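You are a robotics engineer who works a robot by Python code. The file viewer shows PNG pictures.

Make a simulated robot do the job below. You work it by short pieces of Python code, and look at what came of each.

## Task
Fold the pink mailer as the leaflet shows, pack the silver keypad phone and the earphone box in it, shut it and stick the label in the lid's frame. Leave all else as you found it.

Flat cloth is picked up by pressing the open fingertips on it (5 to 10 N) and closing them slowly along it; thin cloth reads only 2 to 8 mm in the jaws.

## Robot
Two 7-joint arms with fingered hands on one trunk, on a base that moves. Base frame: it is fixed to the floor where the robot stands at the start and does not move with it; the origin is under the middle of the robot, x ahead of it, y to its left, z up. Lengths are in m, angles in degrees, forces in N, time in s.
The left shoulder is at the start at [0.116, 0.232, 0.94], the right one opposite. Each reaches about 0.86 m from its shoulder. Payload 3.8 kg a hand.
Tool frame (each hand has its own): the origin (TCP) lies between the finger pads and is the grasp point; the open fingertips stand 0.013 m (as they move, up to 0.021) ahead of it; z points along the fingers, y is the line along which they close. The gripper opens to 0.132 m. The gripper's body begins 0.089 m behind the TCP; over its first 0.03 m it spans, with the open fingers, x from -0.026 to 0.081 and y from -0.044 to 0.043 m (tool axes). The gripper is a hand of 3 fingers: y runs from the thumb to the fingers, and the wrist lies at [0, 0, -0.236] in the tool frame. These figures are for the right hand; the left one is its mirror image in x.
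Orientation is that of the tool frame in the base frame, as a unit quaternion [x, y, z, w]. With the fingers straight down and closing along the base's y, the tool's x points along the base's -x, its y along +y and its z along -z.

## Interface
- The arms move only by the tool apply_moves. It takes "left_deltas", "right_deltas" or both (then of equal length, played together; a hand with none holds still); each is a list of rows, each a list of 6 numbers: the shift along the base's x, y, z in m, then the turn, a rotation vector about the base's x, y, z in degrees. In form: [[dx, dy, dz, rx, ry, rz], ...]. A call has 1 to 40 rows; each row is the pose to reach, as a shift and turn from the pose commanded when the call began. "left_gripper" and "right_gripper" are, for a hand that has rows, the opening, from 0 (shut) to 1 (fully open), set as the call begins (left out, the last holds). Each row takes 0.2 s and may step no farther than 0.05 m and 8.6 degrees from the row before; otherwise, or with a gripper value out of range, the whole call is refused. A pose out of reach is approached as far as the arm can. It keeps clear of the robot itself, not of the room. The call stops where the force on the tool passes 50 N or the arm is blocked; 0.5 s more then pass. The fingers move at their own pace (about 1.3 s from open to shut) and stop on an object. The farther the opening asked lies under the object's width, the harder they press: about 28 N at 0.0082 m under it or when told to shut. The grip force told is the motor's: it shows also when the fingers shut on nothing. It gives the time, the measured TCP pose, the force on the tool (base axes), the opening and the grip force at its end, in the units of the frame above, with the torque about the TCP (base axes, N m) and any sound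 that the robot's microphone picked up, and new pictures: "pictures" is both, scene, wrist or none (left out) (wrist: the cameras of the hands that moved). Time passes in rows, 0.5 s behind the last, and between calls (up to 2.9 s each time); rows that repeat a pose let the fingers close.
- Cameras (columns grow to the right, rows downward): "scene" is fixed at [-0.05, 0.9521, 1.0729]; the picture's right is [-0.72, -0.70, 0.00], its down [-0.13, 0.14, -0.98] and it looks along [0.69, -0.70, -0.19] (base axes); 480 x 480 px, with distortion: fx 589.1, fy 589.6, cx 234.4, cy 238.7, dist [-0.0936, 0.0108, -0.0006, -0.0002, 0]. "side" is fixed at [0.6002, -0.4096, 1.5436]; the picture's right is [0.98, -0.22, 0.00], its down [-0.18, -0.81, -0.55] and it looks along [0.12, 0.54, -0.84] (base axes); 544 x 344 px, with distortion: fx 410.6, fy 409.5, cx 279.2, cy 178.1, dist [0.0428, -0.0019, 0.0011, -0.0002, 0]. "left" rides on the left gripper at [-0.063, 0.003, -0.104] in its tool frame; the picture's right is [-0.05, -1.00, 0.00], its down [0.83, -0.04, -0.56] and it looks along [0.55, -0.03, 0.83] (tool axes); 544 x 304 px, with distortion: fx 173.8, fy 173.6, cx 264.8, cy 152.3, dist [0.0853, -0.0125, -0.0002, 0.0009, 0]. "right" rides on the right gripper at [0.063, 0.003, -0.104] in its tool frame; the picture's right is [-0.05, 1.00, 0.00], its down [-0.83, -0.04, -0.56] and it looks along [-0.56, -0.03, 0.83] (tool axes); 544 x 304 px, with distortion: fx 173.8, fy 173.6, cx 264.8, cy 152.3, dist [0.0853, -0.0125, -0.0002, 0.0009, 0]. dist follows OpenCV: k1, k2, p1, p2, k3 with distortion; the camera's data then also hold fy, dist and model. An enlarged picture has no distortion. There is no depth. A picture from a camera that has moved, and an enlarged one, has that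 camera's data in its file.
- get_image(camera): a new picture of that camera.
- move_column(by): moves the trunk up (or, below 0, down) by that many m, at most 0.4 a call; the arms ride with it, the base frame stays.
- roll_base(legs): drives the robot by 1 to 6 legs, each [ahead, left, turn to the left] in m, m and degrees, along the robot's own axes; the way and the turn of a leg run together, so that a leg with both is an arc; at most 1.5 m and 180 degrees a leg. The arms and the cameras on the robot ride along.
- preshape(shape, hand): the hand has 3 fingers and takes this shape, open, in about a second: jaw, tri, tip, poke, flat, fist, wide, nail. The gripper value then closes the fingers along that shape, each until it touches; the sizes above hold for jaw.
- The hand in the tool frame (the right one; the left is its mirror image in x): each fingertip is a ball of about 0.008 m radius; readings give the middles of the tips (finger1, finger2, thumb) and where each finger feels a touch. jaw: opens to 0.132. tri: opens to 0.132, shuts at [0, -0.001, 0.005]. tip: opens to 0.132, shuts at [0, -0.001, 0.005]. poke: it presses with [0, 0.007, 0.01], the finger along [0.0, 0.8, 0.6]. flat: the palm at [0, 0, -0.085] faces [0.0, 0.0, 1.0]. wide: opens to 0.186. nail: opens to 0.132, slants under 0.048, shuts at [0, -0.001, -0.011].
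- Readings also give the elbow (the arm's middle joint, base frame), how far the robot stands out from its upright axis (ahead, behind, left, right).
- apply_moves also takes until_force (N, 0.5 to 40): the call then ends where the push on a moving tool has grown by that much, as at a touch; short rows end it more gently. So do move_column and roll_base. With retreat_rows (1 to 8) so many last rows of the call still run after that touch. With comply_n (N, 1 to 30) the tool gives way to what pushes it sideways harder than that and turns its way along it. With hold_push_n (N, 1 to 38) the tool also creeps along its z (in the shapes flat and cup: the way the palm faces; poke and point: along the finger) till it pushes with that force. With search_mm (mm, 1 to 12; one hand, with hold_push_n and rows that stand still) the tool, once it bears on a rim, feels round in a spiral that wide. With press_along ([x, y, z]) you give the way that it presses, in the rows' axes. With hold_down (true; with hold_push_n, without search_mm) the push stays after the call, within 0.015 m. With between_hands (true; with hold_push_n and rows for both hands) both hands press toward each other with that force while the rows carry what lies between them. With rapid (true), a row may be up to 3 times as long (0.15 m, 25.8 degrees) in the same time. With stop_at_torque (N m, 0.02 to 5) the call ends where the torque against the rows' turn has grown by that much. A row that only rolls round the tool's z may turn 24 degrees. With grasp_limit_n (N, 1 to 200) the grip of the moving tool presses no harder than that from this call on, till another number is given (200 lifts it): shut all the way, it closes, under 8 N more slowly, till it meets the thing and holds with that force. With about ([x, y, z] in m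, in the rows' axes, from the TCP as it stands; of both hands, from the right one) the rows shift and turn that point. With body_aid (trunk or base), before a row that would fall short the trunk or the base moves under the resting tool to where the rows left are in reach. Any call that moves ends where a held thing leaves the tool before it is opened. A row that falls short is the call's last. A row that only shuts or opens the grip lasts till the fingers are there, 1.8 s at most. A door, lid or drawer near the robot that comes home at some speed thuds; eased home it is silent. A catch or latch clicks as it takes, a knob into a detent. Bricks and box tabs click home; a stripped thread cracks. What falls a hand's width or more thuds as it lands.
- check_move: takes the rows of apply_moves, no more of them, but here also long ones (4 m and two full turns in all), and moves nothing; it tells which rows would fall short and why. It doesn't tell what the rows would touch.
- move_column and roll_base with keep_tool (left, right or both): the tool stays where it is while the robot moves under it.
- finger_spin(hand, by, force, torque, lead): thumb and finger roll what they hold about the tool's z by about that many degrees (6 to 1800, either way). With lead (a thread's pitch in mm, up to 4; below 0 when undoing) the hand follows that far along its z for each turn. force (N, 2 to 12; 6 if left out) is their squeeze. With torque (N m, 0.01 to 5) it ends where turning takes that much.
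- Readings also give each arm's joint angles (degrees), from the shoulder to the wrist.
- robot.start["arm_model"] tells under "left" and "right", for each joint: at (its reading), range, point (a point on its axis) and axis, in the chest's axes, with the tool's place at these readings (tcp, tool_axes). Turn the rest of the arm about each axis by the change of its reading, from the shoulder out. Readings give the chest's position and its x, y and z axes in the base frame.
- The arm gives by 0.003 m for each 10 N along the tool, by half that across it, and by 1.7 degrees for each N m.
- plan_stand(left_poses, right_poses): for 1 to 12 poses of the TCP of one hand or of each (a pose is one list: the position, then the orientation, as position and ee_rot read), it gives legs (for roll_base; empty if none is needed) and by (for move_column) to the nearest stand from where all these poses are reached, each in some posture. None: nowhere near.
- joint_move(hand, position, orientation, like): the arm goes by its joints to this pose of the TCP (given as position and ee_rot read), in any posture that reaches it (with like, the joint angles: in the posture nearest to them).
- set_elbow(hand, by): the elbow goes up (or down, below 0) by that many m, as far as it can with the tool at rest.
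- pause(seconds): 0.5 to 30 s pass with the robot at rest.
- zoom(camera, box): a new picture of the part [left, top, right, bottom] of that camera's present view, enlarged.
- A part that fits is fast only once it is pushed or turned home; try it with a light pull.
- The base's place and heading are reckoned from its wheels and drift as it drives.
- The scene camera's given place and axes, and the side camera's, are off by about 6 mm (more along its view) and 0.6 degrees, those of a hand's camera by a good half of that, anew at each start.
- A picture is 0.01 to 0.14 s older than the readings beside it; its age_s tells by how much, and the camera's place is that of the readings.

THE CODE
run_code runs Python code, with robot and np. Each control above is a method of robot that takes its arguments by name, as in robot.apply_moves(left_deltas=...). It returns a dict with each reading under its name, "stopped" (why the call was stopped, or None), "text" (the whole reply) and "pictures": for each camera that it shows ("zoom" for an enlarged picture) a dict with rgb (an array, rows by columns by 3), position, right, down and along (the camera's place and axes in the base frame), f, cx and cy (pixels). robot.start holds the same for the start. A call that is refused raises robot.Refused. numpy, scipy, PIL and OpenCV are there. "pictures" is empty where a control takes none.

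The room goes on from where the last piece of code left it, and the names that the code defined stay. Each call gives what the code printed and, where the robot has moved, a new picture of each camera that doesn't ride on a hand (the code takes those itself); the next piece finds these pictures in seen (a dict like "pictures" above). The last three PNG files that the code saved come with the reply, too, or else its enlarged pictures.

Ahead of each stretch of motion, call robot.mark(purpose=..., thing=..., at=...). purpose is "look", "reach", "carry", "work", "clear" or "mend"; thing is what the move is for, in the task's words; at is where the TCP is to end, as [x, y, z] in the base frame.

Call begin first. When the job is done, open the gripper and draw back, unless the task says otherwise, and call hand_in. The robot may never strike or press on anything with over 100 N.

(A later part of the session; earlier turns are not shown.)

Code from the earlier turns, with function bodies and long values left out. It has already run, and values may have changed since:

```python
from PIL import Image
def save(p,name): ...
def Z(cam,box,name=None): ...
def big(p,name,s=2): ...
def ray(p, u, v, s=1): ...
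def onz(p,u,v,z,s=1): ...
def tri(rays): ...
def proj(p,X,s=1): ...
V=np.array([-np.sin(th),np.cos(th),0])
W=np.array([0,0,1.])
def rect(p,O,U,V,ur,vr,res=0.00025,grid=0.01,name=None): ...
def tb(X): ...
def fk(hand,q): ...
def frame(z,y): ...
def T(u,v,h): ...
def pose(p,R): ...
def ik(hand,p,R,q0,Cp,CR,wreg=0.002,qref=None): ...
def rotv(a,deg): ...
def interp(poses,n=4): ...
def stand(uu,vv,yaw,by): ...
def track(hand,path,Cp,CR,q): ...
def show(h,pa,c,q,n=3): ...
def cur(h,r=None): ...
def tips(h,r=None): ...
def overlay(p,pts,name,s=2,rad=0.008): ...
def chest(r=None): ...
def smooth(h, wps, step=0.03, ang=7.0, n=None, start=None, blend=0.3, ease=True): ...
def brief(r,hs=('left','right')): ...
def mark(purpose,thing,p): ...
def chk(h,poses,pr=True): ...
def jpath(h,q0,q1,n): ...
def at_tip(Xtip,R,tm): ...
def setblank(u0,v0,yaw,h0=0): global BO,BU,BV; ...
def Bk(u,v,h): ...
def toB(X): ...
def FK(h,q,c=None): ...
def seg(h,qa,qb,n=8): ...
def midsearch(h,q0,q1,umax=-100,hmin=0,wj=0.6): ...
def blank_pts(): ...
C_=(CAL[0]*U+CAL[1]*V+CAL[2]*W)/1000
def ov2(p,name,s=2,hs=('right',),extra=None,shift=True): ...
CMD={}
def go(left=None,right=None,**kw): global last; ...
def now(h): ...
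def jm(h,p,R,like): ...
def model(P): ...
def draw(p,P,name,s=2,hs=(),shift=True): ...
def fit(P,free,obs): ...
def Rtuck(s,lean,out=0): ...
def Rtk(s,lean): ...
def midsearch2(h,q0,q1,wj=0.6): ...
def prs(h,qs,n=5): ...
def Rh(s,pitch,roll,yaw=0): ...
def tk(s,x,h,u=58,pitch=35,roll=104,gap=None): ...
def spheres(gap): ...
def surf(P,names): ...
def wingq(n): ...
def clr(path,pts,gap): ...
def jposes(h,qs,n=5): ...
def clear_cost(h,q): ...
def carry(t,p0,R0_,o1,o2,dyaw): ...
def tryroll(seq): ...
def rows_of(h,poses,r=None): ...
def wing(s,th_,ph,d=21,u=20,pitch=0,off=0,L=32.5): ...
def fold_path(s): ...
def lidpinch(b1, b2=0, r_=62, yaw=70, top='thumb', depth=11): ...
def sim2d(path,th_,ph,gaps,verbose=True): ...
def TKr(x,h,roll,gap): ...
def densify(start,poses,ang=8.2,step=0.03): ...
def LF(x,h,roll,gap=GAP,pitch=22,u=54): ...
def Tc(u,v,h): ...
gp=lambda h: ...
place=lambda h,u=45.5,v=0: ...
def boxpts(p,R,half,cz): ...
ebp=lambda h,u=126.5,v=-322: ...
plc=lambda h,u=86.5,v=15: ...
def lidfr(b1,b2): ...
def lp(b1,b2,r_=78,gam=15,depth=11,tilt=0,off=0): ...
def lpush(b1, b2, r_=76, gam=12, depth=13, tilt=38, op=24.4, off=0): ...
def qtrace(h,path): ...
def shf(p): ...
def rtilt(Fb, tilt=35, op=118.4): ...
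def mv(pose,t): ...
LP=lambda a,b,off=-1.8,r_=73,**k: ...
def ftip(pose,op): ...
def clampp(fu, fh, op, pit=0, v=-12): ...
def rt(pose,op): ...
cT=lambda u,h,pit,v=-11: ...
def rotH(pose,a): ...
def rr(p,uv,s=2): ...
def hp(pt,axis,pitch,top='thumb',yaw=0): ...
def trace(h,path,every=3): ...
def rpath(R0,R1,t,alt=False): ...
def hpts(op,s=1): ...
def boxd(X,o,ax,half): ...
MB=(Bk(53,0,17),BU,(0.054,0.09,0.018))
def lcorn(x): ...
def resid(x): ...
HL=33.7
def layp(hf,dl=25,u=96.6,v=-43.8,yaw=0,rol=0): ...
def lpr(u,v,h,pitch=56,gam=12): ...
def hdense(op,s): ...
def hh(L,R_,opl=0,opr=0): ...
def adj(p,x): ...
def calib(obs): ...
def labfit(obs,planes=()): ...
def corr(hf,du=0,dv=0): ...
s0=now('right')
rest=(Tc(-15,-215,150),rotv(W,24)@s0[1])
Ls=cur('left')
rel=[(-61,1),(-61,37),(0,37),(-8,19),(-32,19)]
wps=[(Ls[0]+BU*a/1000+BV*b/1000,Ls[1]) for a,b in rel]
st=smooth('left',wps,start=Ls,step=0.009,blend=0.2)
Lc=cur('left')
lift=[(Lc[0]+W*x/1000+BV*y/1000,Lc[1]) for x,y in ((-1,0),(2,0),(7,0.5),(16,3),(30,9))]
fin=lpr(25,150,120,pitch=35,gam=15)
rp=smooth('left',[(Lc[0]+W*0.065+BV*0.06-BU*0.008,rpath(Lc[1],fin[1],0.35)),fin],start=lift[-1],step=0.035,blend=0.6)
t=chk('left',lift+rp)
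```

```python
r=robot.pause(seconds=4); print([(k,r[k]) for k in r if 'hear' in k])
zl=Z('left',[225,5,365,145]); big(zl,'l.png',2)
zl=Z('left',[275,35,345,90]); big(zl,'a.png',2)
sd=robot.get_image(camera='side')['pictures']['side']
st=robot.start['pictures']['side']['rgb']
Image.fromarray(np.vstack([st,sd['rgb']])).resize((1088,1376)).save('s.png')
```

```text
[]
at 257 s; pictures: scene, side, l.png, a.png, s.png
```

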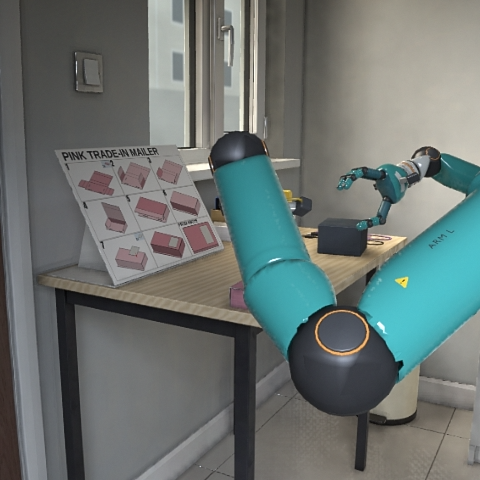

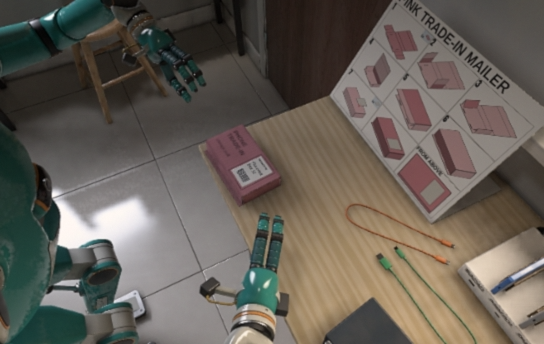

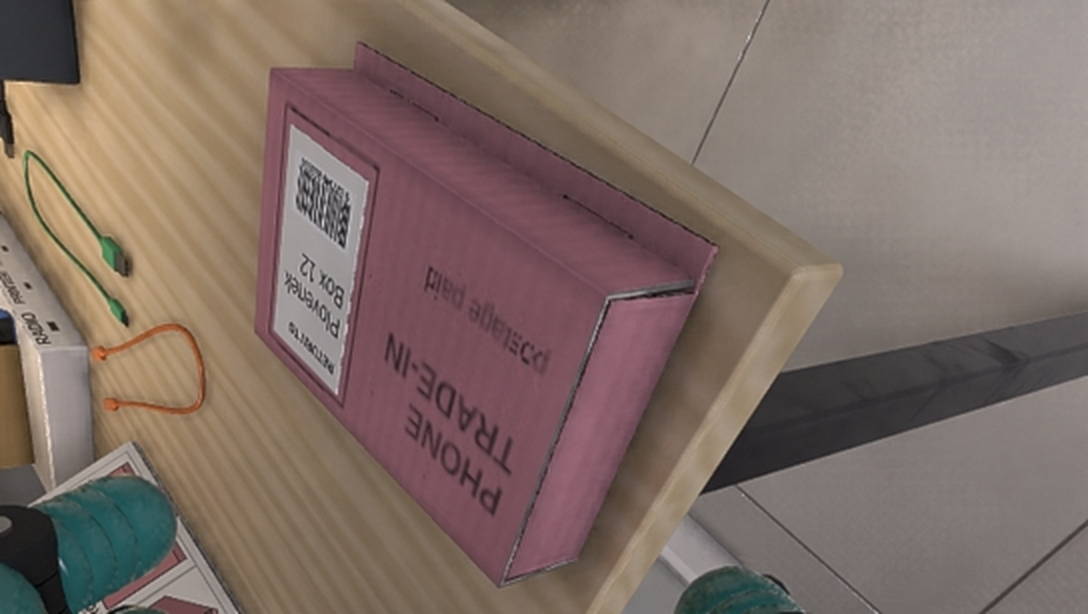

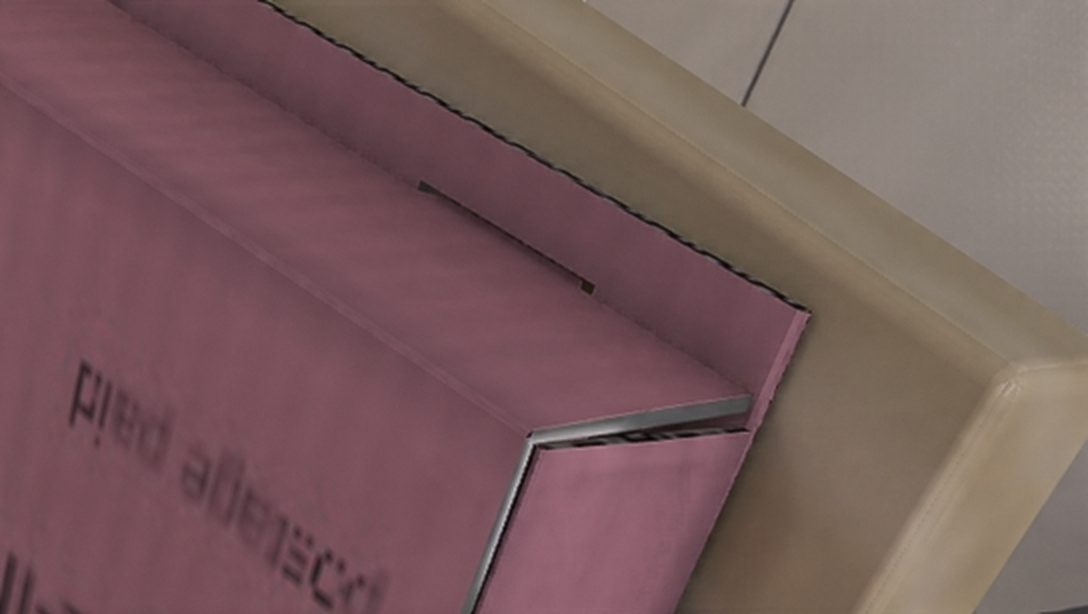

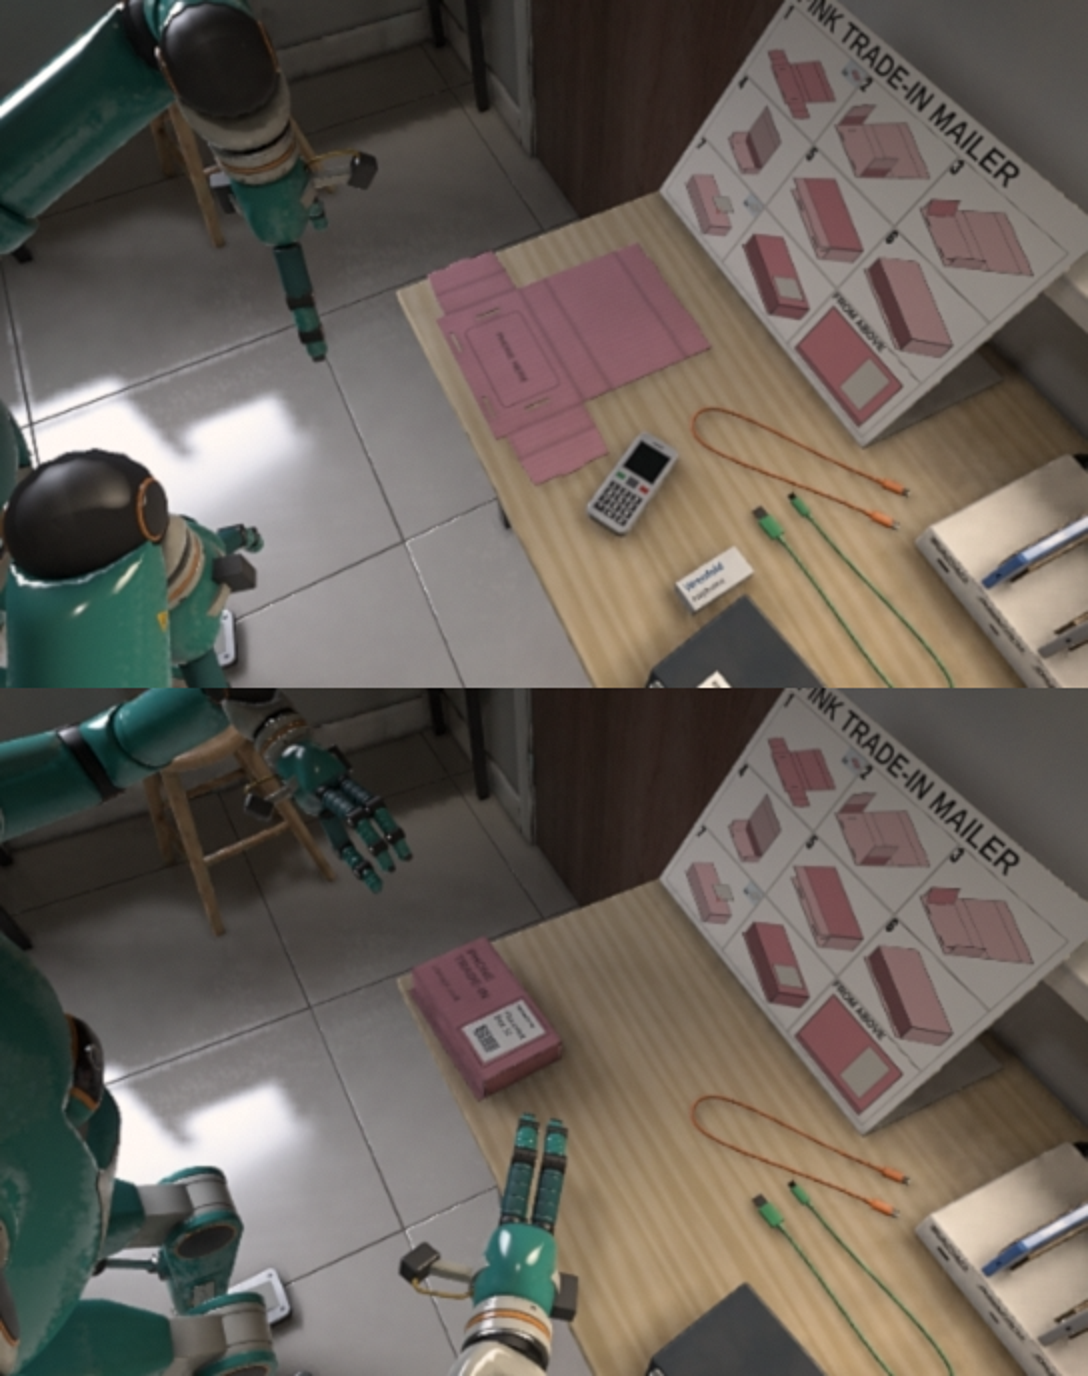

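Request:
hand_in()

```text
Handed in.
```

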